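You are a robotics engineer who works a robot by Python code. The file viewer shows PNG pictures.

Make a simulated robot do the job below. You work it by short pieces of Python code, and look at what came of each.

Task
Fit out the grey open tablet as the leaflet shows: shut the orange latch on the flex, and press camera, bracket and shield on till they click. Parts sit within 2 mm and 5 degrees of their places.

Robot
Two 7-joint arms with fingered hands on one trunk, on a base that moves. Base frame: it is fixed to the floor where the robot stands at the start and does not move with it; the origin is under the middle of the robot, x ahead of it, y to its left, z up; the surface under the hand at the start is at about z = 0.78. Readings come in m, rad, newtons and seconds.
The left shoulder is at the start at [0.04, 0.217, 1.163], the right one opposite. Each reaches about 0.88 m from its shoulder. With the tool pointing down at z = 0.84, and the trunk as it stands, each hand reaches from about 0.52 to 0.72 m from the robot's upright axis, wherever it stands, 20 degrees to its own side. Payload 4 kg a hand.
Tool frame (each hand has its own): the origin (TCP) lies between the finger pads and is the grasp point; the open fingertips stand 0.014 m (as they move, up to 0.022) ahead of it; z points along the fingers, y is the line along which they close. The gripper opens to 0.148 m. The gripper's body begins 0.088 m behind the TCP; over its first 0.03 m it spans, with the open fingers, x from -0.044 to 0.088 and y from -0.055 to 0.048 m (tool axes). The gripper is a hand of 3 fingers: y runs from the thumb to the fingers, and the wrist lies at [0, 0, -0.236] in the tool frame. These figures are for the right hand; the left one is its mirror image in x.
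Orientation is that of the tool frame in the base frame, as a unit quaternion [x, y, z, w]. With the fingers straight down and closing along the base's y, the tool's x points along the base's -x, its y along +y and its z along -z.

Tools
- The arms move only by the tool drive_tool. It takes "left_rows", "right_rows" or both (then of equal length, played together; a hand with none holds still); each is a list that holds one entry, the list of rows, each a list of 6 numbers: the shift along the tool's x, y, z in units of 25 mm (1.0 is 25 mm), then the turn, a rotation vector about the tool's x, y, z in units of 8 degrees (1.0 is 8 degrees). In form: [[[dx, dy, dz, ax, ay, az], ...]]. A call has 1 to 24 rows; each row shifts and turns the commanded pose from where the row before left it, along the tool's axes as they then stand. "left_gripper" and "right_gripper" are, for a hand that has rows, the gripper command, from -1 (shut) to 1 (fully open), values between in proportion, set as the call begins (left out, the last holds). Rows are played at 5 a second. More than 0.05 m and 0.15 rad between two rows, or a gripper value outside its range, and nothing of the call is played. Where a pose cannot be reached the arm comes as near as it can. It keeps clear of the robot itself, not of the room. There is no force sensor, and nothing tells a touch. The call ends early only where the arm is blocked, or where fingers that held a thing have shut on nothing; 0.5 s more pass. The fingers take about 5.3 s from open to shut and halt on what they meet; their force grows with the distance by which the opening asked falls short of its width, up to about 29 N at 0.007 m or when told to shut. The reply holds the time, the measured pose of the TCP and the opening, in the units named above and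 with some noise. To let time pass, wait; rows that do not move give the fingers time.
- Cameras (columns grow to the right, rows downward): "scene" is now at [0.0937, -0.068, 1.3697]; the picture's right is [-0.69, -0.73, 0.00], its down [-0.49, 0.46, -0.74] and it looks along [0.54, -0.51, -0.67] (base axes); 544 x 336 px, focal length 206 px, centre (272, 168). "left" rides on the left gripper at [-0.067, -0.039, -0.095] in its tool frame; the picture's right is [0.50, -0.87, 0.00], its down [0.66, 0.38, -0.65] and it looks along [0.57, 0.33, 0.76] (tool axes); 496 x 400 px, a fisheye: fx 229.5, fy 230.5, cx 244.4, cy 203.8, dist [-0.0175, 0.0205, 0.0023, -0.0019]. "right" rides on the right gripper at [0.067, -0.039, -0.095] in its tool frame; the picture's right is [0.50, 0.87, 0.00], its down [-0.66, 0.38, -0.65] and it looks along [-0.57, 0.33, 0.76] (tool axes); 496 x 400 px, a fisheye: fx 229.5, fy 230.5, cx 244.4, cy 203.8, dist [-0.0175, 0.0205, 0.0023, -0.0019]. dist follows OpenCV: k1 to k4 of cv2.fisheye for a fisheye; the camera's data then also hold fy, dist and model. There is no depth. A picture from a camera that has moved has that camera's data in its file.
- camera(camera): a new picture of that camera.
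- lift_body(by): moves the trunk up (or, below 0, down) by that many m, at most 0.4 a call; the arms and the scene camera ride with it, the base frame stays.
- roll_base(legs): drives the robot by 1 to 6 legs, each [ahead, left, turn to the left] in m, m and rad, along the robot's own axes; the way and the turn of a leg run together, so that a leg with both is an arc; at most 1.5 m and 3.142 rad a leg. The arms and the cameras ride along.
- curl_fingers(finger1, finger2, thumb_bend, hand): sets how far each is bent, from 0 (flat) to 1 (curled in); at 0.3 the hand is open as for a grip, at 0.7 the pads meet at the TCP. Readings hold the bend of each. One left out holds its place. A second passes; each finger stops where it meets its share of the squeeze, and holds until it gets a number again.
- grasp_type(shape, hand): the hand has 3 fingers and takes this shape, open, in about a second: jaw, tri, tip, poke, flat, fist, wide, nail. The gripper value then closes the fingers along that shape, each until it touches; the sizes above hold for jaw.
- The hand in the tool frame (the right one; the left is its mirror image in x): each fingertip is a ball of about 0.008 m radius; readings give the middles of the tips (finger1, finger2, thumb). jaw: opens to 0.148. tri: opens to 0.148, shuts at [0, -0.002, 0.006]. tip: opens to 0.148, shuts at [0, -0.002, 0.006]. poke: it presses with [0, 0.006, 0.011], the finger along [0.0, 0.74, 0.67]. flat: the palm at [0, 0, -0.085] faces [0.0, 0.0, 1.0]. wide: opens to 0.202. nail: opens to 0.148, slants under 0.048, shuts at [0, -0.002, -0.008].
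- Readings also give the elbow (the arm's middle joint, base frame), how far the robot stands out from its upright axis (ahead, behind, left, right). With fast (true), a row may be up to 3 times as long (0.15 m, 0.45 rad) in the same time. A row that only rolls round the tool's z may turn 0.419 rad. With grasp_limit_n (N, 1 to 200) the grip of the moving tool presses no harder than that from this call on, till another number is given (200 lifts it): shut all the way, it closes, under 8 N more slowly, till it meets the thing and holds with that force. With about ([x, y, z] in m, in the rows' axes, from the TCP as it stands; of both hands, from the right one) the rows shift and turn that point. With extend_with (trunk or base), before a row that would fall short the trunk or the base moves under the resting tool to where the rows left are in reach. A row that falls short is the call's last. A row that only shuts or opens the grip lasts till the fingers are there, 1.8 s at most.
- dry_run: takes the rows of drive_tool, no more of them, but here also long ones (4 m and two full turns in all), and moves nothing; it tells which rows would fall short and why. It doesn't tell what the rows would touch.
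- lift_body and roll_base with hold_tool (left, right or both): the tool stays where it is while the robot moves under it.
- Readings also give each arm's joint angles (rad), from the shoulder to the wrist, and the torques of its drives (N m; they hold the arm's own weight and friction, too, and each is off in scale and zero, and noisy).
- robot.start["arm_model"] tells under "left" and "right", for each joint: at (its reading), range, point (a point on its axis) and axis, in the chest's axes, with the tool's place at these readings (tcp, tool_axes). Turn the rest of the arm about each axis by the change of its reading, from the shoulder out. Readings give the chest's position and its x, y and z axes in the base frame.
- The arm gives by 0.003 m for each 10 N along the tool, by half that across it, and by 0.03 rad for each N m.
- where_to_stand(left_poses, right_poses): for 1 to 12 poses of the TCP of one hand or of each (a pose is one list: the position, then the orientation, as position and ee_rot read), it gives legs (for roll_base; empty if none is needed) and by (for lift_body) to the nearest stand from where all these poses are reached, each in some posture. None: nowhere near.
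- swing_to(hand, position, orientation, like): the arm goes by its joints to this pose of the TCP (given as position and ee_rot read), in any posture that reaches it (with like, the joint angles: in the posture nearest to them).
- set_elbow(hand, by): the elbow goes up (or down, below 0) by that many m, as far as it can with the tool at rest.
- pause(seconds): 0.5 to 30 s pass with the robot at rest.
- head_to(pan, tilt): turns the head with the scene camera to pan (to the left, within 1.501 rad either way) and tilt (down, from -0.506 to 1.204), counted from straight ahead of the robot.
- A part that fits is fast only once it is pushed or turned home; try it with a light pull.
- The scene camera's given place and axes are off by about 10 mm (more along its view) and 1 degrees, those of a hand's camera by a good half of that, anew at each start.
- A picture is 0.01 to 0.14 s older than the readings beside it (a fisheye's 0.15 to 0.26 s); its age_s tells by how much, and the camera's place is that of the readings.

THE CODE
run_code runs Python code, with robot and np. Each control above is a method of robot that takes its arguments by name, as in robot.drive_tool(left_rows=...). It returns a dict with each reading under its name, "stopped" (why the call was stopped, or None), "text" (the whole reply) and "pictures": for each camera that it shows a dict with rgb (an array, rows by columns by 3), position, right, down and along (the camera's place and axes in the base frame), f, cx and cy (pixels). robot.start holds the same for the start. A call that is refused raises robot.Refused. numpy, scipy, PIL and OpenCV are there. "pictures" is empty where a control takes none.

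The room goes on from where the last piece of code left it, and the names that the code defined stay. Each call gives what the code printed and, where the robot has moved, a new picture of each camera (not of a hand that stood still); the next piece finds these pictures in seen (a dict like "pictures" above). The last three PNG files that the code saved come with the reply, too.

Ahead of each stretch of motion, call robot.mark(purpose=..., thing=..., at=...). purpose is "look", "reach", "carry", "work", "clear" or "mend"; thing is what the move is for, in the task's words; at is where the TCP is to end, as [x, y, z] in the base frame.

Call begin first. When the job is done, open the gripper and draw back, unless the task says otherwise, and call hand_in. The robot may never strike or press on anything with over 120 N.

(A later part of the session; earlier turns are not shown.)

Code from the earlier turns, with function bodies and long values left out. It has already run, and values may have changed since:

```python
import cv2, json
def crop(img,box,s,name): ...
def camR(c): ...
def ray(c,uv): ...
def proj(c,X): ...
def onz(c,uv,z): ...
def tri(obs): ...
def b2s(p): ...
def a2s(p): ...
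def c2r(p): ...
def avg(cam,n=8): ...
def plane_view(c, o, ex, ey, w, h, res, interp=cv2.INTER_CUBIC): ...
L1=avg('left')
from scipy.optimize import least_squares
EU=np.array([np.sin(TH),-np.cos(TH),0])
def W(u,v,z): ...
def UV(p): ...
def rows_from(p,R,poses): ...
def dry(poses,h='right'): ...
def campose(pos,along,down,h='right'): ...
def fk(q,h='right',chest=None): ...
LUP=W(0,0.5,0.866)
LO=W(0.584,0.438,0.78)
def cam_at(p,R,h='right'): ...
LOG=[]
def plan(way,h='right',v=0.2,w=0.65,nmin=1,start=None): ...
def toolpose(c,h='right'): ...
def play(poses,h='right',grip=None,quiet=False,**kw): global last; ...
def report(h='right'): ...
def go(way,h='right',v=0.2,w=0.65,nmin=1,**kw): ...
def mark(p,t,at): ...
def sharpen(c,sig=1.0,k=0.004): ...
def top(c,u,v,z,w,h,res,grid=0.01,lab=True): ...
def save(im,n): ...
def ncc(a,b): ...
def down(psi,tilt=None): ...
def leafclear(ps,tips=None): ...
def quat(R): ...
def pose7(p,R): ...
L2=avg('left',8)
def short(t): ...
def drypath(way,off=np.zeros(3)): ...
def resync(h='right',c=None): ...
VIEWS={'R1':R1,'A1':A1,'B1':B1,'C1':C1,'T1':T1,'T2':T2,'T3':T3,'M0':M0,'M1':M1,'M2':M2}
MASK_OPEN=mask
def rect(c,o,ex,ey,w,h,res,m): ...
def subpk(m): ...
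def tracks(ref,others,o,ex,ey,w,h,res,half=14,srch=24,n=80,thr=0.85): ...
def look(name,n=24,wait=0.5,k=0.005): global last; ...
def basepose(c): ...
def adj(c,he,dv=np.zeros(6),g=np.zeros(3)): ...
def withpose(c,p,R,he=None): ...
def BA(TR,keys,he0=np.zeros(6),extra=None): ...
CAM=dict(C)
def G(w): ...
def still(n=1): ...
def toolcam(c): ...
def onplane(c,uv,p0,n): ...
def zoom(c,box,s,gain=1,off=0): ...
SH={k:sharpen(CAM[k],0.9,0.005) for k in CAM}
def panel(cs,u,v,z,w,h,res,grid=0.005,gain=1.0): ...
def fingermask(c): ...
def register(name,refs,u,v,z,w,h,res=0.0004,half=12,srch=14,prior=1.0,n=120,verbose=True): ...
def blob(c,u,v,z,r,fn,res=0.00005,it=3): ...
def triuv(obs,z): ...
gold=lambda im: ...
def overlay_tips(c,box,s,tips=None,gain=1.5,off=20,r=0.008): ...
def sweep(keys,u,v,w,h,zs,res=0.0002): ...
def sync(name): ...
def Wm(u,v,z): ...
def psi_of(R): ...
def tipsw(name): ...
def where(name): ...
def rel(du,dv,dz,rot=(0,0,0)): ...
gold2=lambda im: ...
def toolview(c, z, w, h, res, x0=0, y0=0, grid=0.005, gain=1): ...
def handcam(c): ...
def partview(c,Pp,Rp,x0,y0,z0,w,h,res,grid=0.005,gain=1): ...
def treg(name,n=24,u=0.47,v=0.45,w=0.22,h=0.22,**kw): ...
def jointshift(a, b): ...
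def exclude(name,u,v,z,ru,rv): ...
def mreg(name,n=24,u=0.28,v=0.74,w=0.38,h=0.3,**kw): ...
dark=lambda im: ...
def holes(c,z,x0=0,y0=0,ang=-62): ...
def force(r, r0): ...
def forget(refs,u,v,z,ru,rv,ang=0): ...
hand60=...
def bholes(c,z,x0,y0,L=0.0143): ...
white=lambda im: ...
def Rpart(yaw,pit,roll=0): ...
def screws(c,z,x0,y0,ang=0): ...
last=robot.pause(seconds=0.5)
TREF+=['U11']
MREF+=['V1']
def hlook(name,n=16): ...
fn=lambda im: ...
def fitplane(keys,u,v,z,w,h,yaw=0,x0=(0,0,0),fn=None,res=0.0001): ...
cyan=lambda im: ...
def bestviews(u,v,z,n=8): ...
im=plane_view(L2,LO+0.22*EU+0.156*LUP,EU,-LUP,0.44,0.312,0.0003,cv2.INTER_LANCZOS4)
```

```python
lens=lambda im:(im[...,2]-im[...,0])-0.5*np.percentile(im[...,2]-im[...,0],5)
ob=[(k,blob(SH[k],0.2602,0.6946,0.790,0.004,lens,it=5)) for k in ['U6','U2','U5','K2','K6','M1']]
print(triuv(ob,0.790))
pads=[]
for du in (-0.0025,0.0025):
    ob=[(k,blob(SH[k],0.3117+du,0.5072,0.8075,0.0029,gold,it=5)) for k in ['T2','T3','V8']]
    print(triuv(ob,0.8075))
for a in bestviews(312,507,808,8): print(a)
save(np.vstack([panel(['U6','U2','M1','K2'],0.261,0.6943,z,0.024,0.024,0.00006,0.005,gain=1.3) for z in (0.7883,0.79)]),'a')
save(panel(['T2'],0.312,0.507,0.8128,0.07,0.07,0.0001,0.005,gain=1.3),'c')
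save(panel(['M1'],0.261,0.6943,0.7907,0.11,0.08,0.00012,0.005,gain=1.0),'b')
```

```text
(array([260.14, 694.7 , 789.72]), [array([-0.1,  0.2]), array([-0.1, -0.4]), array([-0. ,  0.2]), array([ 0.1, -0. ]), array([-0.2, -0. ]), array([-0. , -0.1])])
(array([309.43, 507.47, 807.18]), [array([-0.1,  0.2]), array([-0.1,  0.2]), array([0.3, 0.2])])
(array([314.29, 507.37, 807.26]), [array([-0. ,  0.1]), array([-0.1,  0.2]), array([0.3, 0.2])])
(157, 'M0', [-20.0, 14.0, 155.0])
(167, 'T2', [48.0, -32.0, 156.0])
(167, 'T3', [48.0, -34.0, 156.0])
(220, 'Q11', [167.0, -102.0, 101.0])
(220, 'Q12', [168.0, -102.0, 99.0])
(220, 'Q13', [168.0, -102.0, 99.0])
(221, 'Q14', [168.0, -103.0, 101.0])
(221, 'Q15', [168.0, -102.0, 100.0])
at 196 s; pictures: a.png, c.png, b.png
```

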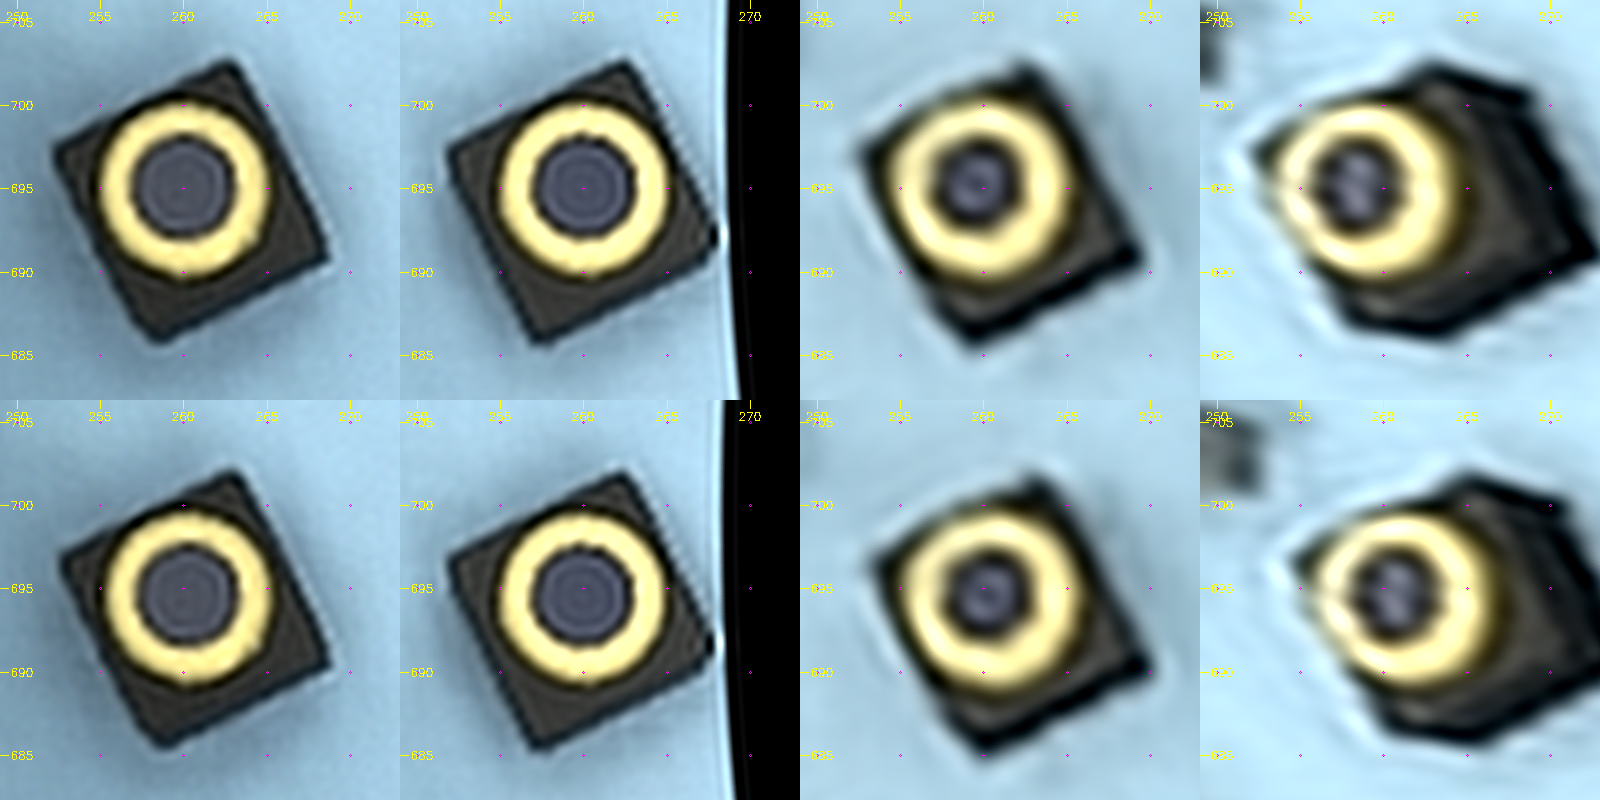

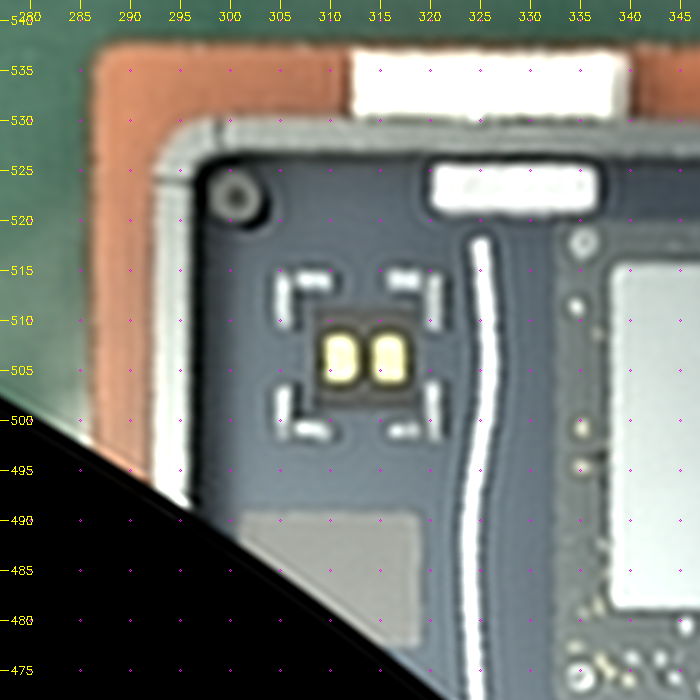

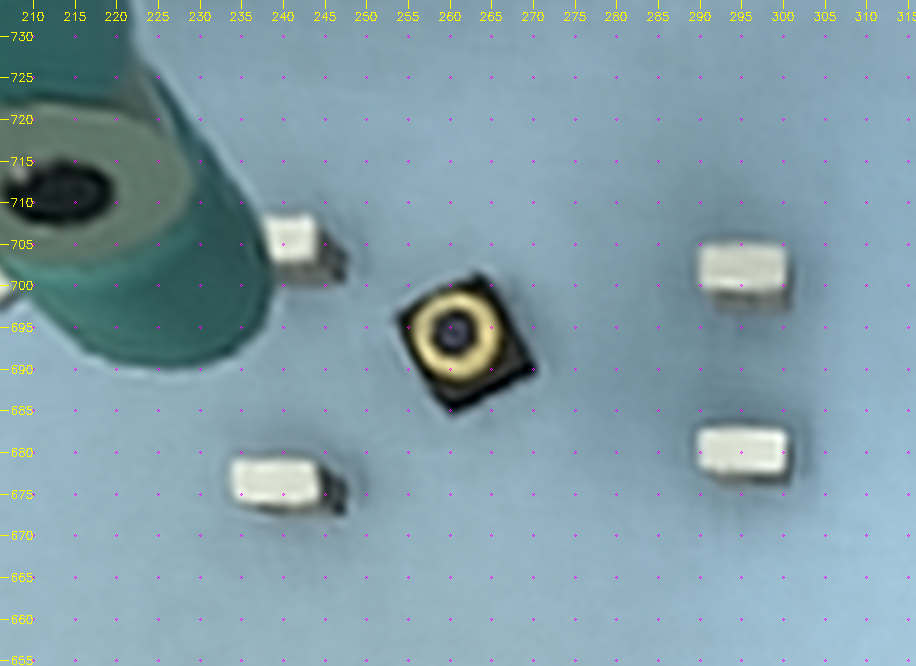

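```python
def evengrip(cu,cv,yaw,a,b,psi,dh=6.9):
    c,s=np.cos(np.radians(yaw)),np.sin(np.radians(yaw)); M=np.array([[c,s],[-s,c]])
    D=np.array([[-np.sin(t),np.cos(t)] for t in np.radians([psi+60,psi-60,psi+180])])
    def dv(x):
        q=(x[:2]+x[2]*D-[cu,cv])@M.T; return (q-np.clip(q,[-a,-b],[a,b]))@M
    x=least_squares(lambda x:np.linalg.norm(dv(x),axis=1)-dh,[cu,cv,max(min(a,b),3)+dh+3]).x
    n=dv(x)/dh; return x,np.degrees(np.arcsin(D[:,0]*n[:,1]-D[:,1]*n[:,0])),D
for psi in (147.8,150,152,154,156):
    x,an,D=evengrip(260.15,694.7,27.8,6,6,psi); print(psi,x.round(2),an.round(0),(x[:2]+16.5*D[1]).round(1))
save(panel(['U6','U2','U5'],0.245,0.70,0.7906,0.03,0.03,0.00006,0.005,gain=1.0),'a')
print(sweep(['U2','U5','U3','M1'],0.240,0.7055,0.010,0.009,np.arange(0.786,0.794,0.0002)))
```

```text
147.8 [259.49 695.95  14.32] [-0.  8. -8.] [243.  696.6]
150 [259.57 695.98  14.32] [-2. 10. -6.] [243.1 696. ]
152 [259.66 695.99  14.31] [-4. 12. -5.] [243.2 695.4]
154 [259.77 695.98  14.29] [-6. 15. -3.] [243.3 694.8]
156 [259.91 695.96  14.27] [-8. 17. -2.] [243.5 694.2]
(np.float64(0.789), np.float64(0.836))
at 196 s; pictures: a.png
```

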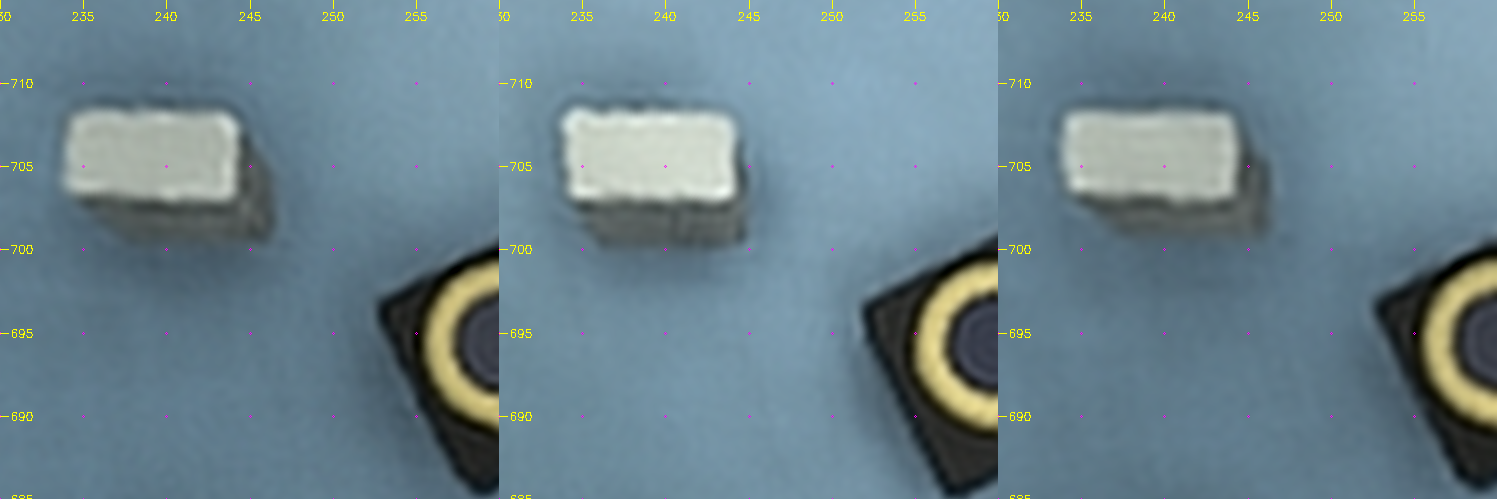

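```python
sync('V9'); TREF+=['V9']
mark('reach','camera',Wm(259.7,695.9,784.5))
ps=plan([(Wm(275,640,830),down(149)),(Wm(259.7,695.9,796),down(153.5))],v=0.2)
print(len(ps),short(dry(ps)))
play(ps)
mreg('W1',24,u=0.27,v=0.72,w=0.3,h=0.3)
print(tipsw('W1').round(1))
save(panel(['W1'],0.26,0.6947,0.7897,0.05,0.05,0.00008,0.005,gain=1.2),'a')
print(np.array(blob(SH['W1'],0.2602,0.6946,0.7897,0.004,lens,it=5))*1000)
```

```text
8 every row is in reach
t 199.3 cmd [0.2597 0.6959 0.796 ] err mm [-0.8 -0.1 -0.9] deg [-0.3   0.2   0.16] open 0.0175 q [-0.808, 2.129, -1.075, 1.649, -2.119, -0.564, 2.59]
W1 meas [-0.6 -0.3 -0.8 -5.3  3.4  2.8] cam [-1.7  2.   0.2 -4.6  5.   2.6] open 0.0175
W1 n 38 med px 0.13 corr [ 0.3 -1.1 -0.5 -0.4  0.1  2.1] vs cmd [-0.8 -0.3 -0.8 -5.3  4.3  4.8]
W1 TCP [258.9 695.6 795.2] psi 153.8 z [-0.004 -0.005 -1.   ] tips [[14.2, 7.8, -9.2], [-14.4, 8.0, -8.1], [-0.7, -17.1, -7.7]] tq [5.54, 14.13, -2.75, -1.91, -0.07, -0.03, 0.03]
[[268.2 682.4 804.5]
 [242.5 694.9 803.4]
 [265.9 711.3 802.8]]
[260.1526 694.9281]
at 200 s; pictures: scene, right, a.png
```

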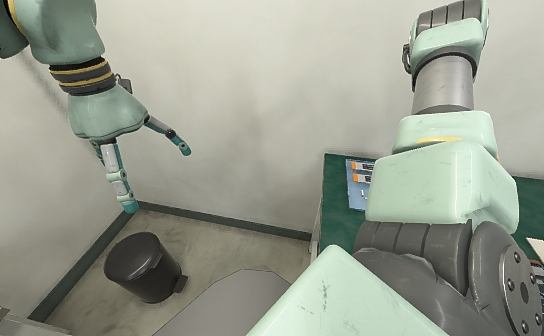

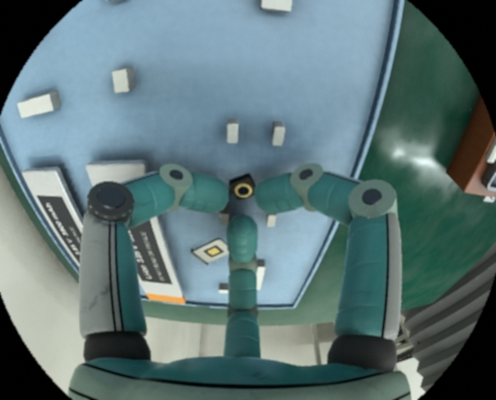

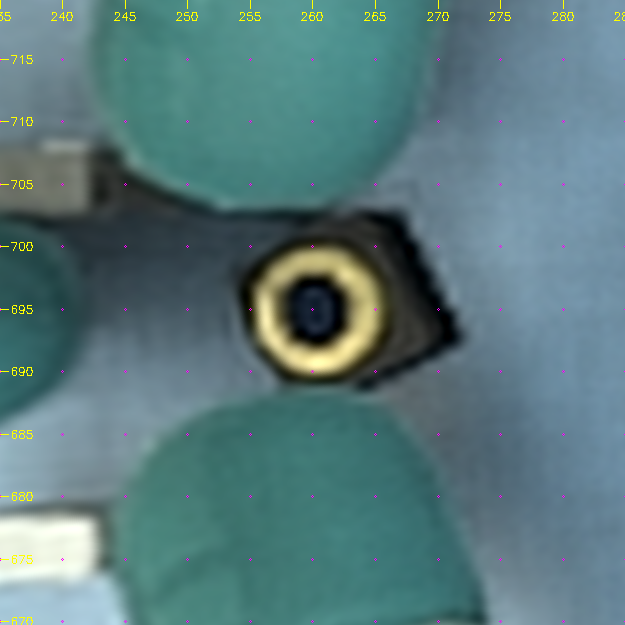

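```python
sync('W1')
go([(Wm(259.7,695.85,792),down(153.5)),(Wm(259.7,695.85,784.3),down(153.5))],v=0.03,nmin=2)
mreg('W2',24,u=0.27,v=0.72,w=0.3,h=0.3)
print(tipsw('W2').round(1))
save(panel(['W2'],0.26,0.6947,0.7897,0.05,0.05,0.00008,0.005,gain=1.2),'a')
print(np.array(blob(SH['W2'],0.2602,0.6946,0.7897,0.004,lens,it=5))*1000)
```

```text
t 200.7 cmd [0.2597 0.6958 0.7843] err mm [-1.  -0.1  0.7] deg [0.27 0.21 0.31] open 0.0175 q [-0.817, 2.105, -1.052, 1.641, -2.117, -0.538, 2.567]
W2 meas [-1.  -0.3  0.7  4.7  3.7  5.4] cam [-1.3  0.7  1.2  3.7  4.6  2.1] open 0.0175
W2 n 31 med px 0.13 corr [ 1.3 -0.2  0.  -3.   0.   1.3] vs cmd [ 0.1 -0.   1.   1.2  4.2  5.1]
W2 TCP [259.8 695.8 785.3] psi 153.8 z [-0.004  0.001 -1.   ] tips [[14.2, 7.8, -9.2], [-14.4, 8.0, -8.1], [-0.7, -17.1, -7.7]] tq [5.08, 13.29, -2.24, -1.56, -0.13, -0.09, -0.02]
[[269.1 682.6 794.4]
 [243.4 695.  793.4]
 [266.8 711.5 793. ]]
[260.1024 694.8193]
at 201 s; pictures: scene, right, a.png
```

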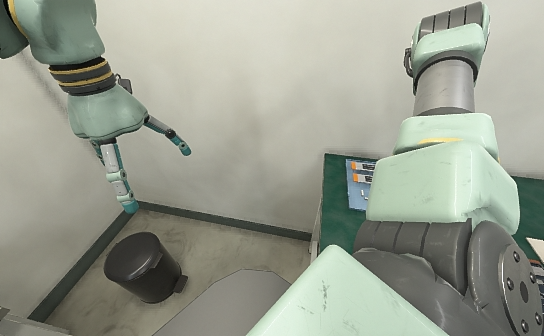

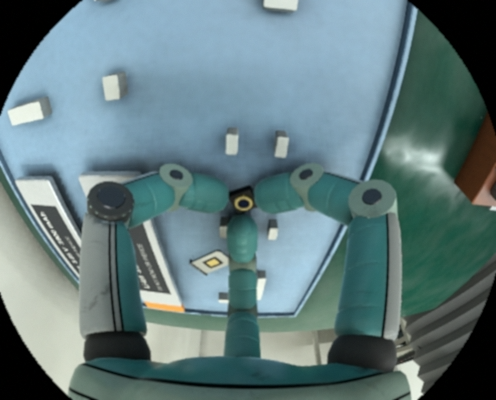

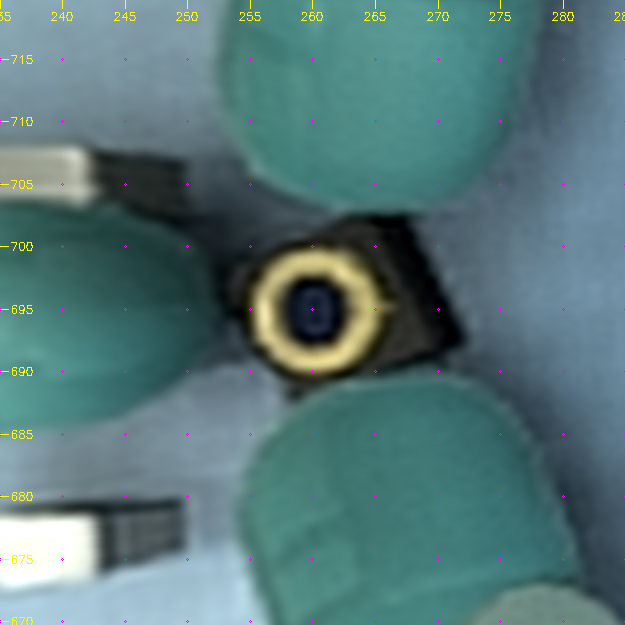

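```python
r0=last
play([rel(0,0,-1.5)]); print(force(last,r0))
play(still(1),grip=-1,grasp_limit_n=5)
print(np.array(last['right_fingertips'])*1000)
mreg('W3',24,u=0.27,v=0.72,w=0.3,h=0.3)
save(panel(['W3'],0.26,0.6947,0.7897,0.05,0.05,0.00008,0.005,gain=1.6),'a')
print(np.array(blob(SH['W3'],0.2602,0.6946,0.7897,0.004,lens,it=5))*1000)
```

```text
t 201.9 cmd [0.2597 0.6958 0.7828] err mm [-0.4 -0.3  1.1] deg [0.27 0.21 0.31] open 0.0176 q [-0.82, 2.103, -1.047, 1.641, -2.117, -0.532, 2.566]
[ 0.2  1.7 -0.8]
t 202.9 cmd [0.2597 0.6958 0.7828] err mm [-0.5 -0.5  1.2] deg [0.27 0.21 0.31] open 0.0125 q [-0.819, 2.103, -1.047, 1.641, -2.117, -0.532, 2.566]
[[ 11.9   7.   -7.8]
 [-11.8   6.9  -9.3]
 [  0.  -14.2  -9.2]]
W3 meas [-0.5 -0.5  1.4  4.7  3.7  5.4] cam [-1.3  1.2  1.8  2.5  5.8  3.1] open 0.0121
W3 n 36 med px 0.13 corr [ 0.3 -0.6 -0.2 -3.2 -0.5  0.9] vs cmd [-0.6 -0.2  1.4  0.3  4.3  5.1]
W3 TCP [259.1 695.6 784.2] psi 153.8 z [-0.004  0.    -1.   ] tips [[11.9, 7.0, -7.8], [-11.8, 6.9, -9.3], [-0.5, -13.1, -8.5]] tq [5.1, 13.62, -2.78, -1.1, -0.11, -0.13, 0.01]
[259.5075 692.6869]
at 203 s; pictures: scene, right, a.png
```

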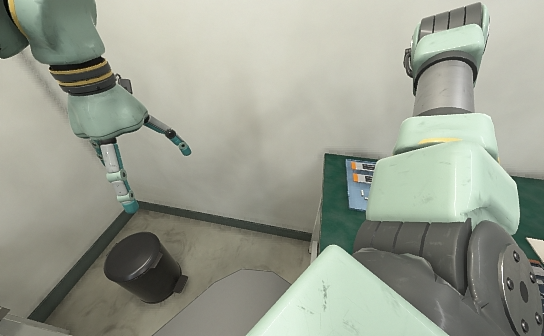

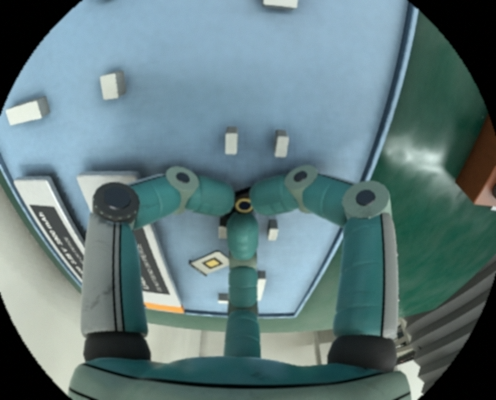

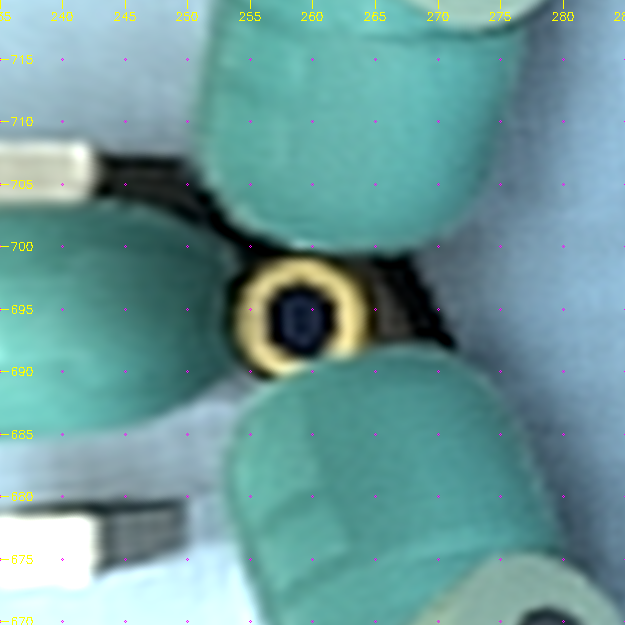

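```python
sync('W3'); forget(MREF,260.2,694.7,788,10,10,28)
mark('carry','camera',Wm(311.85,508.8,812))
play([rel(0,0,6),rel(0,0,14)])
if last['right_opening']>0.009 and not last['stopped']:
    ps=plan([(Wm(264,680,828),down(151)),(Wm(306,530,836),down(128)),(Wm(311.85,508.8,821),down(125.5))],v=0.2)
    print(len(ps),short(dry(ps)))
    play(ps)
    treg('W4',24,u=0.38,v=0.45,w=0.2)
    print(tipsw('W4').round(1))
    save(np.hstack([panel([hand60(SH[k],125.5)],0,0,0.0041,0.03,0.03,0.00006,0.002,gain=2.2) for k in ['W2','W3','W4']]),'b')
```

```text
t 204.3 cmd [0.2591 0.6956 0.7982] err mm [-0.   1.3  1. ] deg [ 0.25 -0.03  0.02] open 0.0117 q [-0.792, 2.133, -1.091, 1.66, -2.105, -0.56, 2.571]
7 every row is in reach
t 207.0 cmd [0.3118 0.5088 0.821 ] err mm [-2.5  0.6 -0.9] deg [-0.01 -0.26 -0.21] open 0.012 q [-0.066, 2.112, -1.801, 2.182, -1.286, -0.309, 1.658]
W4 meas [-2.7  0.4 -1.  -0.2 -4.5 -3.7] cam [-0.5  1.4 -1.3  2.8 -3.9 -4.3] open 0.012
W4 n 83 med px 0.09 corr [ 0.1 -0.9  0.1  0.3  0.5  0.6] vs cmd [-1.5 -0.  -1.   1.6 -3.7 -3.4]
W4 TCP [310.3 508.8 820. ] psi 125.3 z [ 0.004  0.002 -1.   ] tips [[12.4, 6.3, -8.3], [-12.1, 5.9, -8.8], [0.1, -14.1, -8.7]] tq [-1.03, 16.75, -1.69, 0.27, -0.12, -0.08, 0.05]
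[[312.3 495.  828.3]
 [298.5 515.2 828.8]
 [321.9 516.8 828.7]]
at 207 s; pictures: scene, right, b.png
```

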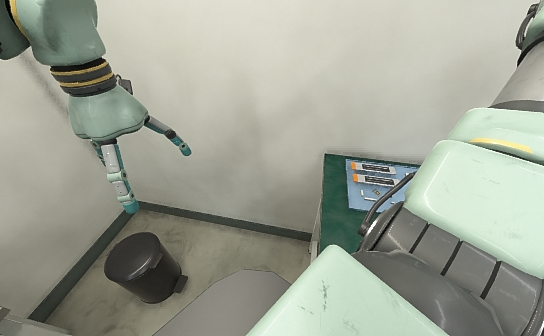

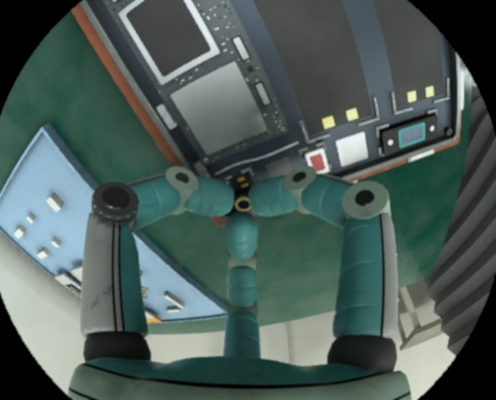

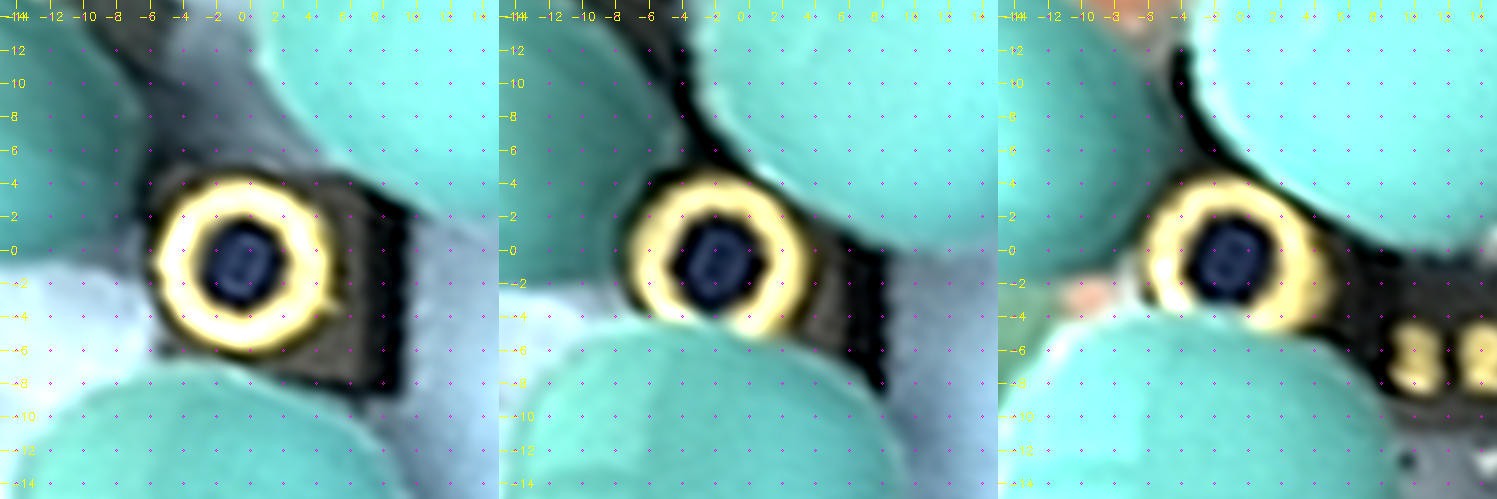

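```python
def gam(c,g=0.5,k=1.0):
    d=dict(c); d['rgbf']=(255*np.clip(c['rgbf']*k/255,0,1)**g).astype(np.float32); d['rgb']=d['rgbf'].astype(np.uint8); return d
a=np.hstack([panel([hand60(SH[k],125.5)],0.002,-0.002,0.0041,0.024,0.02,0.00005,0.002,gain=g) for k,g in [('W2',3.5),('W3',3.5),('W4',5)]])
b=np.hstack([panel([hand60(SH[k],125.5)],0.002,-0.002,0.0055,0.024,0.02,0.00005,0.002,gain=1.2) for k in ['W2','W3','W4']])
save(np.vstack([a,b]),'b')
```

```text
at 207 s; pictures: b.png
```

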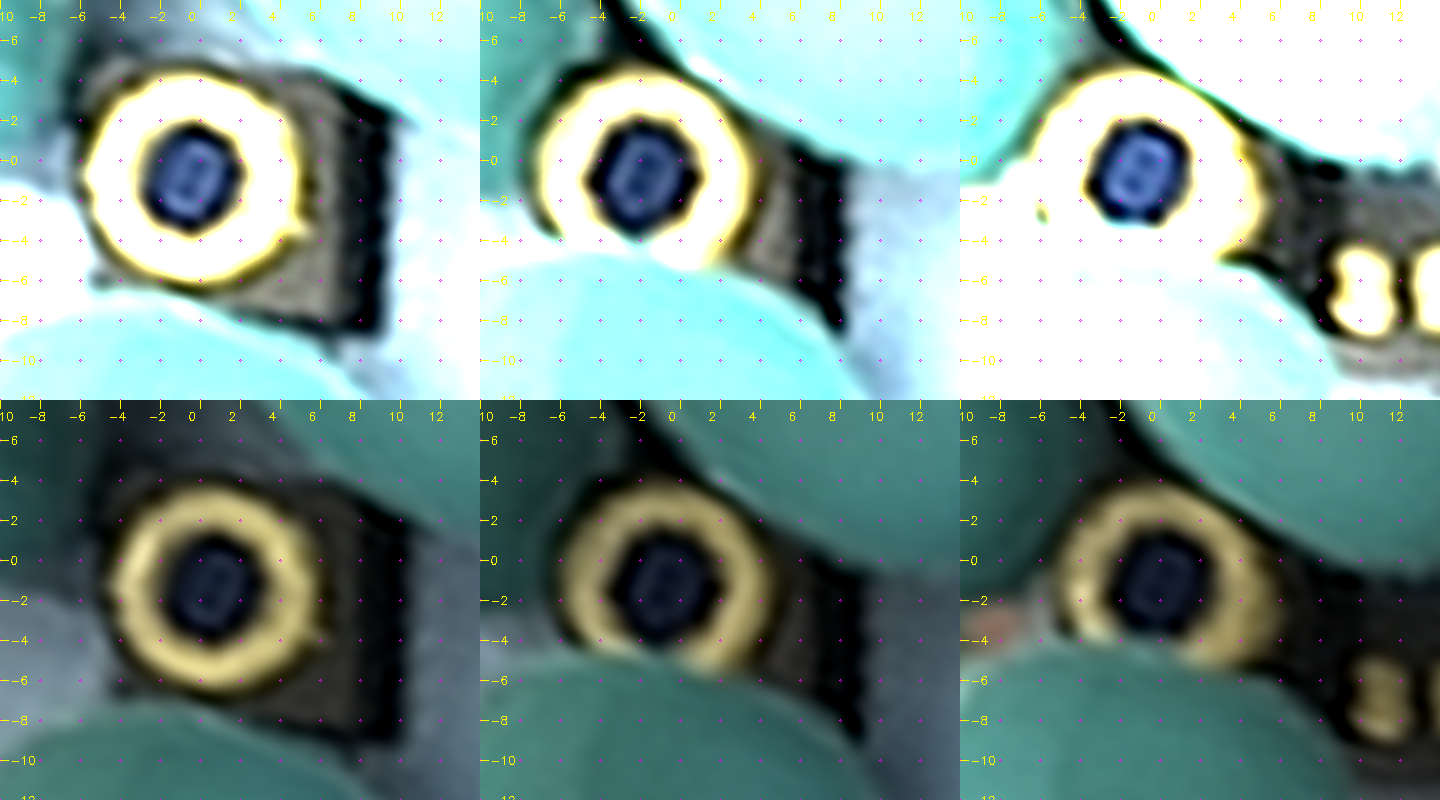

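```python
sync('W4')
go([(Wm(312.05,508.45,811.8),down(125.3))],v=0.03,nmin=2)
treg('W5',40,u=0.38,v=0.45,w=0.2)
print(tipsw('W5').round(1))
z=UV(CAM['W5']['tp'])[2]
a=np.hstack([panel([hand60(SH[k],125.5)],0.002,-0.002,0.0041,0.024,0.02,0.00005,0.002,gain=g) for k,g in [('W3',3.5),('W4',5),('W5',5)]])
b=np.hstack([panel([hand60(SH[k],125.5)],0.002,-0.002,0.0055,0.024,0.02,0.00005,0.002,gain=1.2) for k in ['W4','W5']]+[panel(['W5'],0.314,0.507,z+0.0055,0.024,0.02,0.00005,0.002,gain=2)])
save(np.vstack([a,b]),'b')
```

```text
t 208.5 cmd [0.312  0.5084 0.8118] err mm [-0.5 -0.2 -0.3] deg [-0.01 -0.26 -0.01] open 0.012 q [-0.073, 2.086, -1.801, 2.168, -1.248, -0.325, 1.632]
W5 meas [-0.5 -0.3 -0.4 -0.2 -4.5 -0.2] cam [-0.2  0.9  0.4  1.9 -3.2  0.3] open 0.012
W5 n 70 med px 0.09 corr [ 0.7 -0.4  0.2  0.5  0.5 -0.5] vs cmd [ 0.4 -0.1  0.2  1.4 -3.3 -0.5]
W5 TCP [312.4 508.3 812. ] psi 125.3 z [ 0.003  0.001 -1.   ] tips [[12.2, 6.3, -7.9], [-12.1, 5.9, -8.8], [0.1, -14.1, -8.7]] tq [-1.59, 17.23, -1.86, 0.27, -0.13, -0.11, 0.01]
[[314.3 494.7 819.9]
 [300.6 514.8 820.8]
 [324.  516.4 820.8]]
at 209 s; pictures: scene, right, b.png
```

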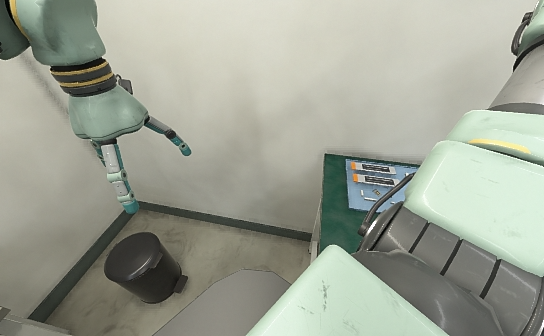

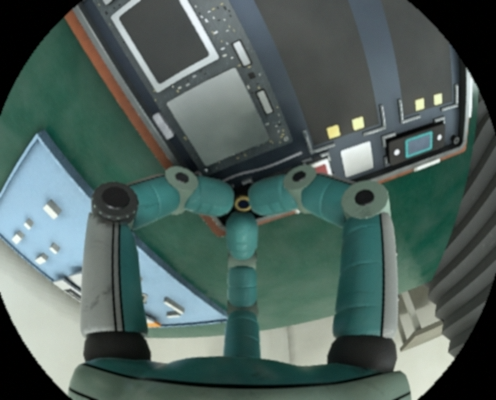

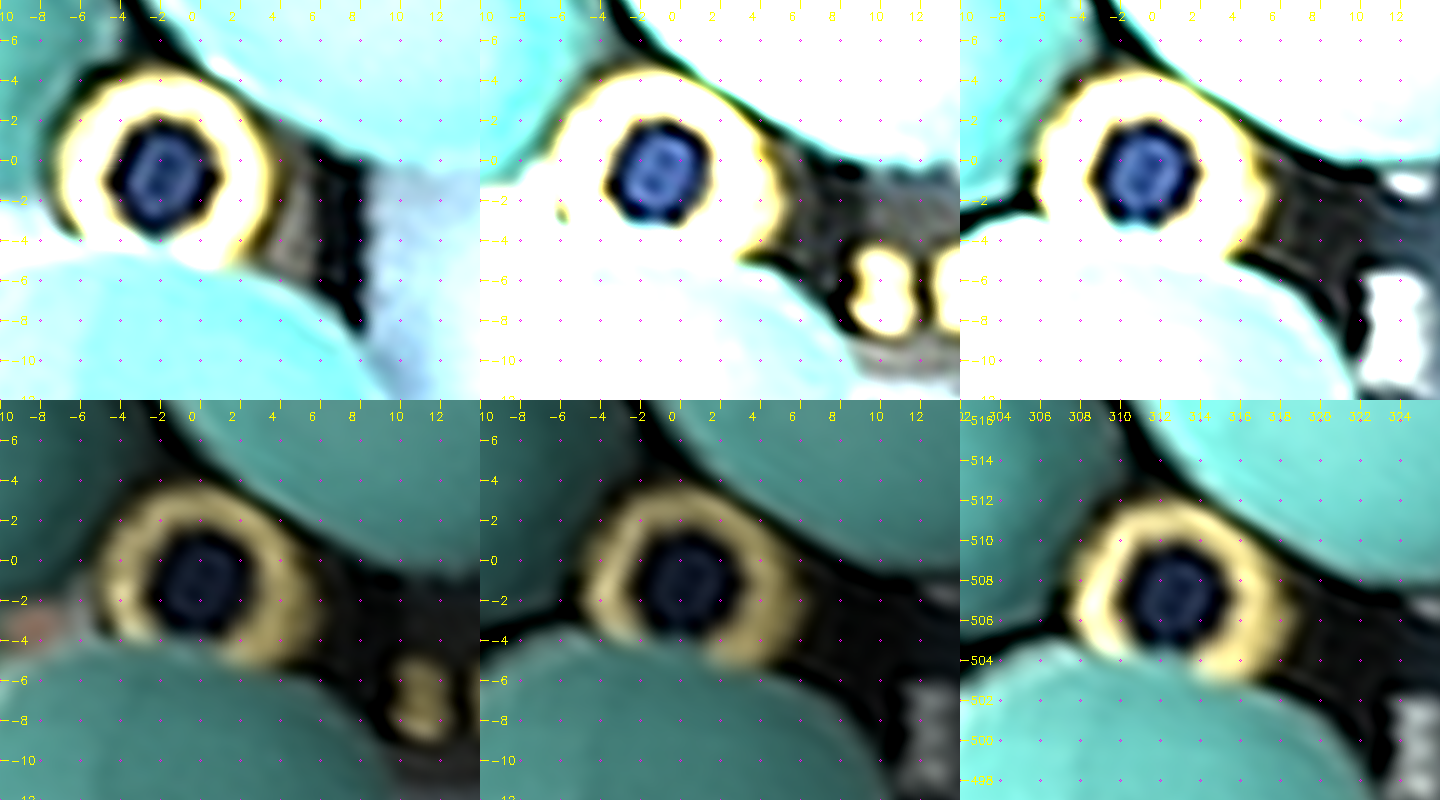

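```python
sync('W5')
play([rel(-0.6,0.2,-1.0)])
mark('clear','camera',Wm(311.85,507.4,822))
play(still(1),grip=G(0.016))
go([(Wm(311.8,508.5,816),None),(Wm(311.85,507.4,822),None)],v=0.06,nmin=2)
treg('W6',40,u=0.38,v=0.45,w=0.2)
save(np.hstack([panel(['W6'],0.312,0.507,z,0.03,0.03,0.00006,0.002,gain=g) for z,g in [(0.8143,2),(0.8129,4),(0.8097,3)]]),'b')
```

```text
t 209.5 cmd [0.3118 0.5085 0.811 ] err mm [0.3 0.1 0.1] deg [-0.09 -0.07  0.02] open 0.0121 q [-0.077, 2.084, -1.796, 2.168, -1.239, -0.325, 1.625]
t 210.3 cmd [0.3118 0.5085 0.811 ] err mm [-0.1 -0.  -0.4] deg [-0.03  0.08  0.02] open 0.0153 q [-0.077, 2.082, -1.796, 2.168, -1.237, -0.326, 1.625]
t 211.2 cmd [0.3118 0.5074 0.822 ] err mm [-0.9 -0.8 -0.6] deg [-0.09 -0.07  0.02] open 0.0158 q [-0.058, 2.115, -1.812, 2.185, -1.292, -0.307, 1.658]
W6 meas [-0.7 -0.3 -0.7 -1.5 -1.2  0.3] cam [-1.2  1.7  1.4  0.4 -0.6  0.4] open 0.0158
W6 n 81 med px 0.09 corr [ 0.6 -0.6 -0.9  0.5  0.8 -0.5] vs cmd [-0.4  0.2 -0.5 -0.  -0.1 -0.1]
W6 TCP [311.4 507.6 821.5] psi 125.3 z [ 0.003  0.001 -1.   ] tips [[13.2, 8.8, -7.9], [-13.2, 6.9, -7.6], [0.2, -15.7, -8.1]] tq [-1.19, 17.95, -1.78, 0.35, -0.02, -0.11, 0.04]
at 212 s; pictures: scene, right, b.png
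```

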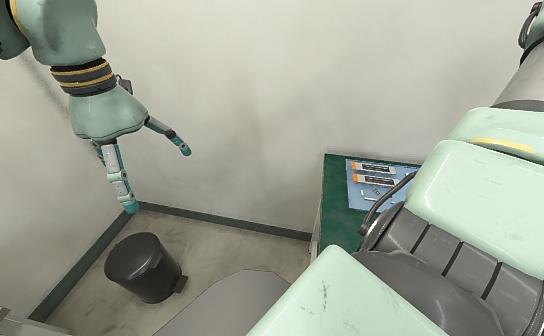

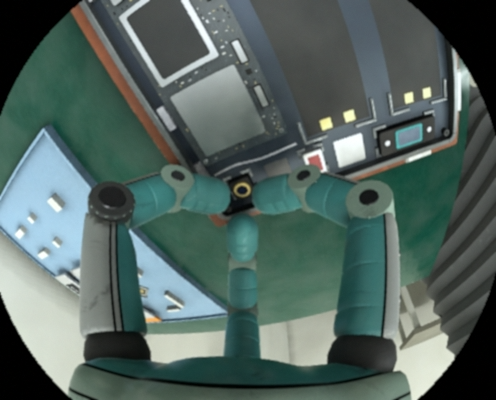

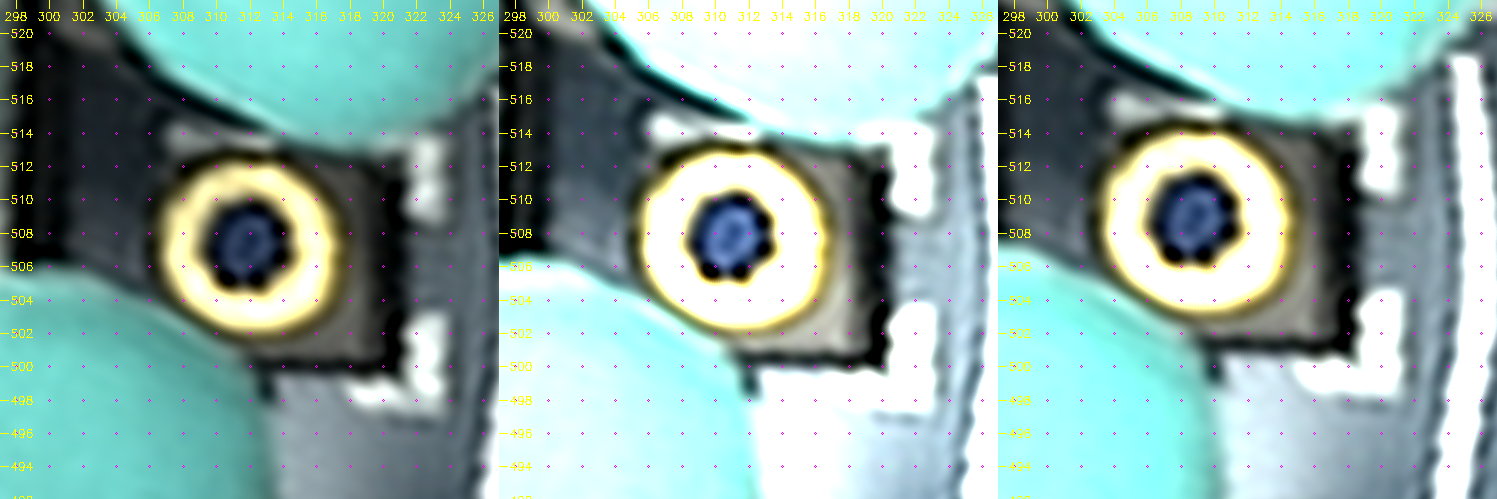

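```python
def edgefit(c,z,p0,p1,half=1.0,fn=lambda im:im.mean(-1),sign=1,n=15):
    p0=np.array(p0,float);p1=np.array(p1,float); t=(p1-p0)/np.linalg.norm(p1-p0); nn=np.array([-t[1],t[0]])
    s=np.arange(-half,half+1e-6,0.02); o=[]
    from scipy.ndimage import map_coordinates,gaussian_filter1d
    im=fn(c['rgbf'].astype(float)); L=np.linspace(0,np.linalg.norm(p1-p0),n)
    for l in L:
        q=p0+l*t+s[:,None]*nn; px=proj(c,[Wm(a,b,z) for a,b in q]); g=np.gradient(gaussian_filter1d(map_coordinates(im,[px[:,1],px[:,0]],order=3),6))*sign
        o.append(s[np.argmax(g)])
    o=np.array(o); k=np.polyfit(L,o,1)
    for _ in range(2):
        r=o-np.polyval(k,L); m=np.abs(r)<max(2.5*np.median(np.abs(r))*1.48,0.03); k=np.polyfit(L[m],o[m],1)
    mid=(p0+p1)/2+nn*np.polyval(k,L[-1]/2)
    return mid.round(2),round(float(np.degrees(np.arctan2(t[1],t[0])+np.arctan(k[0]))),2),round(float(np.std(r[m])),2)
for c in (CAM['W6'],SH['W6']):
    print(edgefit(c,812.9,(313,500),(318.5,500),sign=-1),edgefit(c,812.9,(320.5,504.5),(320.5,508.5),sign=-1),edgefit(c,812.9,(318,501.5),(318,512),0.8,sign=1))
for i,(h,cm,r) in enumerate(LOG):
    if r['right_opening']<0.0055 and UV(cm[0])[2]<0.822 and UV(cm[0])[1]<0.55: print(i,r['time_s'],(UV(cm[0])*1000).round(1),(UV(np.array(r['right_position']))[2]*1000).round(1),r['right_opening'],(np.array(r['right_fingertips'])[:,2]*1000).round(1),r['right_joint torques'][:4])
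print(last['text'][:1500])
```

```text
(array([315.75, 499.71]), -3.42, 0.03) (array([320.72, 506.5 ]), 89.38, 0.04) (array([318.4 , 506.75]), 89.83, 0.04)
(array([315.75, 499.78]), -3.94, 0.04) (array([320.64, 506.5 ]), 89.54, 0.1) (array([318.12, 506.75]), 89.82, 0.18)
14 46.6 [539.  447.8 817. ] 816.3 0.003 [-8.2 -8.2 -7.8] [-13.33, 6.11, 3.75, -2.8]
15 47.9 [538.8 447.8 812.6] 812.3 0.0031 [-8.2 -8.2 -7.8] [-12.58, 5.91, 3.39, -2.88]
38 86.2 [479.4 484.7 818.1] 818.0 0.0043 [-8.2 -7.8 -9.2] [-10.3, 8.85, 2.38, -1.85]
39 87.4 [479.4 484.7 809.1] 811.1 0.0031 [-7.7 -7.8 -8.2] [-9.17, 7.03, 1.23, -1.56]
40 88.8 [479.1 484.7 805.9] 810.6 0.0042 [-9.3 -9.2 -8.6] [-7.93, 6.46, 0.61, -0.37]
58 121.7 [531.9 447.5 818.8] 817.8 0.0028 [-7.8 -8.1 -8.8] [-12.09, 7.32, 3.09, -2.57]
59 123.4 [531.9 447.5 806. ] 811.1 0.0052 [-9.1 -8.5 -8.7] [-8.79, 4.69, 0.46, -0.55]
60 124.9 [531.9 447.5 818. ] 816.2 0.0026 [-6.9 -7.8 -6.9] [-12.48, 7.97, 2.68, -2.02]
86 172.3 [307.5 404.  817.5] 816.9 0.0 [-7.3 -6.6 -6.8] [-4.59, 14.26, -1.86, 1.9]
87 173.9 [307.3 402.3 811.4] 811.6 0.0 [-7.4 -8.2 -7.5] [-3.77, 12.04, -1.72, 1.56]
88 174.6 [307.3 402.3 818.4] 816.7 0.0 [-7.4 -8.2 -7.5] [-4.92, 14.84, -1.5, 2.01]
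time_s: 211.7
left_position: [0.4651, 0.2448, 1.0937]
left_ee_rot: [-0.354, 0.935, 0.001, -0.001]
left_opening: 0.1477
left_shape: jaw
left_bend: [0.3, 0.3, 0.3]
left_fingertips: [[-0.071, 0.0414, 0.0061], [0.071, 0.041, 0.0058], [-0.0005, -0.0815, 0.0062]]
left_joint angles: [1.984, 0.0, -1.59, 1.422, -1.805, 1.97, -0.791]
left_joint torques: [15.46, 2.12, 7.09, -1.06, -0.05, -0.06, 0.09]
left_elbow: [0.2327, 0.4009, 1.3112]
right_position: [0.4205, -0.4209, 0.8213]
right_ee_rot: [-0.189, 0.982, -0.002, -0.001]
right_opening: 0.0158
right_shape: nail
right_bend: [0.71, 0.71, 0.59]
right_fingertips: [[0.0132, 0.0088, -0.0079], [-0.0132, 0.0069, -0.0076], [0.0002, -0.0157, -0.0081]]
right_joint angles: [-0.056, 2.115, -1.812, 2.183, -1.295, -0.307, 1.662]
right_joint torques: [-1.19, 17.95, -1.78, 0.35, -0.02, -0.11, 0.04]
right_elbow: [0.4677, -0.3644, 1.3271]
trunk travel left (down, up): [-0.334, 0.172]
robot x, y, heading: [0.0751, 0.0165, 0.726]
stands out: [0.54, 0.276, 0.276, 0.623]
chest position: [0.0795, 0.0133, 1.1633]
chest axes: [[0.7479, 0.6638, -0.0027], [-0.6638, 0.7479, 0.0026], [0.0037, -0.0001, 1.0]]
head pan, tilt: [-0.759, 0.733]
at 212 s; pictures: none, as the robot has not moved
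```

```python
sync('W6')
l0=np.array(blob(SH['W6'],0.3119,0.5073,0.8143,0.004,lens,it=5))*1000; print(l0)
mark('work','camera',Wm(311.9,507.3,811.5))
play([(Wm(311.9,507.3,820),down(125.3)),(Wm(311.9,507.3,818.5),down(125.3)),(Wm(311.9,507.3,817),down(125.3))],grip=G(0.003))
r0=last; print(np.array(last['right_fingertips'])*1000)
go([(Wm(311.9,507.3,806.8),None)],v=0.012)
print(force(last,r0))
treg('W7',16,u=0.38,v=0.45,w=0.2); print(force(last,r0)); print(tipsw('W7').round(1))
```

```text
[311.7736 507.4121]
t 213.2 cmd [0.3119 0.5073 0.817 ] err mm [-0.2  0.9  0.3] deg [-0.2   0.16  0.1 ] open 0.003 q [-0.035, 2.105, -1.826, 2.169, -1.33, -0.302, 1.688]
[[ 8.7  4.6 -8.4]
 [-7.7  4.7 -8.9]
 [-1.1 -9.6 -7.5]]
t 214.8 cmd [0.3119 0.5073 0.8068] err mm [-1.2 -0.6  3.5] deg [ 0.    0.   -0.01] open 0.0046 q [-0.051, 2.08, -1.819, 2.164, -1.265, -0.319, 1.639]
[ 1.3  1.6 10.2]
W7 meas [-1.2 -0.6  3.8  0.   0.  -0.2] cam [ 0.5  1.   4.8  3.2  1.3 -1.1] open 0.0039
W7 n 70 med px 0.09 corr [ 0.8 -0.9  0.1 -0.4  1.1 -0.8] vs cmd [ 0.4 -0.7  4.4  1.3  1.7 -1.4]
W7 TCP [312.3 506.6 811.2] psi 125.2 z [-0.002  0.001 -1.   ] tips [[7.7, 3.3, -9.4], [-7.7, 4.7, -8.9], [0.0, -9.7, -9.1]] tq [0.1, 12.77, -1.33, 1.41, -0.32, 0.13, 0.04]
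[ 1.1  1.3 11.7]
[[314.1 498.4 820.6]
 [304.1 510.2 820.1]
 [320.3 512.2 820.3]]
at 215 s; pictures: scene, right
```

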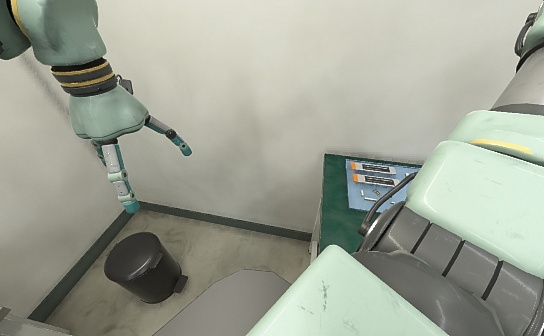

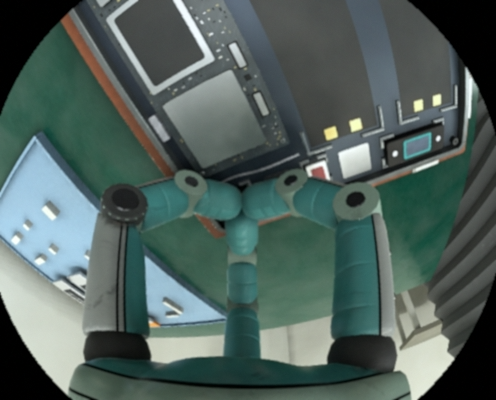

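```python
play([rel(0,0,-1.6)]); print(force(last,r0))
mark('clear','camera',Wm(311.9,507.4,823))
play([(Wm(311.9,507.3,813),down(125.3)),(Wm(311.9,507.3,818),down(125.3))],quiet=True)
play([(Wm(311.9,507.3,821),down(125.3)),(Wm(311.9,507.3,823),down(125.3)),(Wm(311.9,507.3,825),down(125.3))],grip=G(0.03))
treg('W8',40,u=0.38,v=0.45,w=0.2)
l1=np.array(blob(SH['W8'],0.3125,0.507,0.8143,0.004,lens,it=5))*1000; print(l0,l1)
d=UV(CAM['W8']['position'])*1000-[*l1,814.3]; print('per mm down',d[:2]/d[2],'drop',(l1-l0)@d[:2]/(d[:2]@d[:2])*d[2])
save(np.hstack([panel([k],0.312,0.507,z,0.03,0.03,0.00006,0.002,gain=g) for k,z,g in [('W6',0.8143,2),('W8',0.8143,2),('W8',0.8115,3)]]),'b')
```

```text
t 216.0 cmd [0.3119 0.5073 0.8052] err mm [-0.3 -1.4  7. ] deg [ 0.    0.   -0.01] open 0.0026 q [-0.047, 2.082, -1.82, 2.161, -1.274, -0.316, 1.646]
[-0.1  0.7 16. ]
t 217.9 cmd [0.3119 0.5073 0.825 ] err mm [ 0.6 -0.1  1.9] deg [-0.2   0.16 -0.01] open 0.0285 q [-0.012, 2.133, -1.838, 2.178, -1.396, -0.279, 1.733]
W8 meas [ 0.4  0.   1.9 -3.5  2.8 -0.2] cam [ 1.4  1.6  1.5 -0.7  5.2 -0.7] open 0.0287
W8 n 89 med px 0.1 corr [ 0.  -1.  -0.4  0.6  1.2 -0.6] vs cmd [ 0.9 -0.1  1.3 -1.5  5.3 -1. ]
W8 TCP [312.8 507.2 826.3] psi 125.2 z [-0.005 -0.001 -1.   ] tips [[19.9, 11.8, -8.2], [-20.0, 11.8, -8.1], [0.2, -23.4, -7.9]] tq [-1.4, 16.58, -1.29, -0.06, -0.09, -0.03, 0.03]
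[311.7736 507.4121] [312.8267 507.1076]
per mm down [ 0.6529 -0.3244] drop 1.47936276460553
at 218 s; pictures: scene, right, b.png
```

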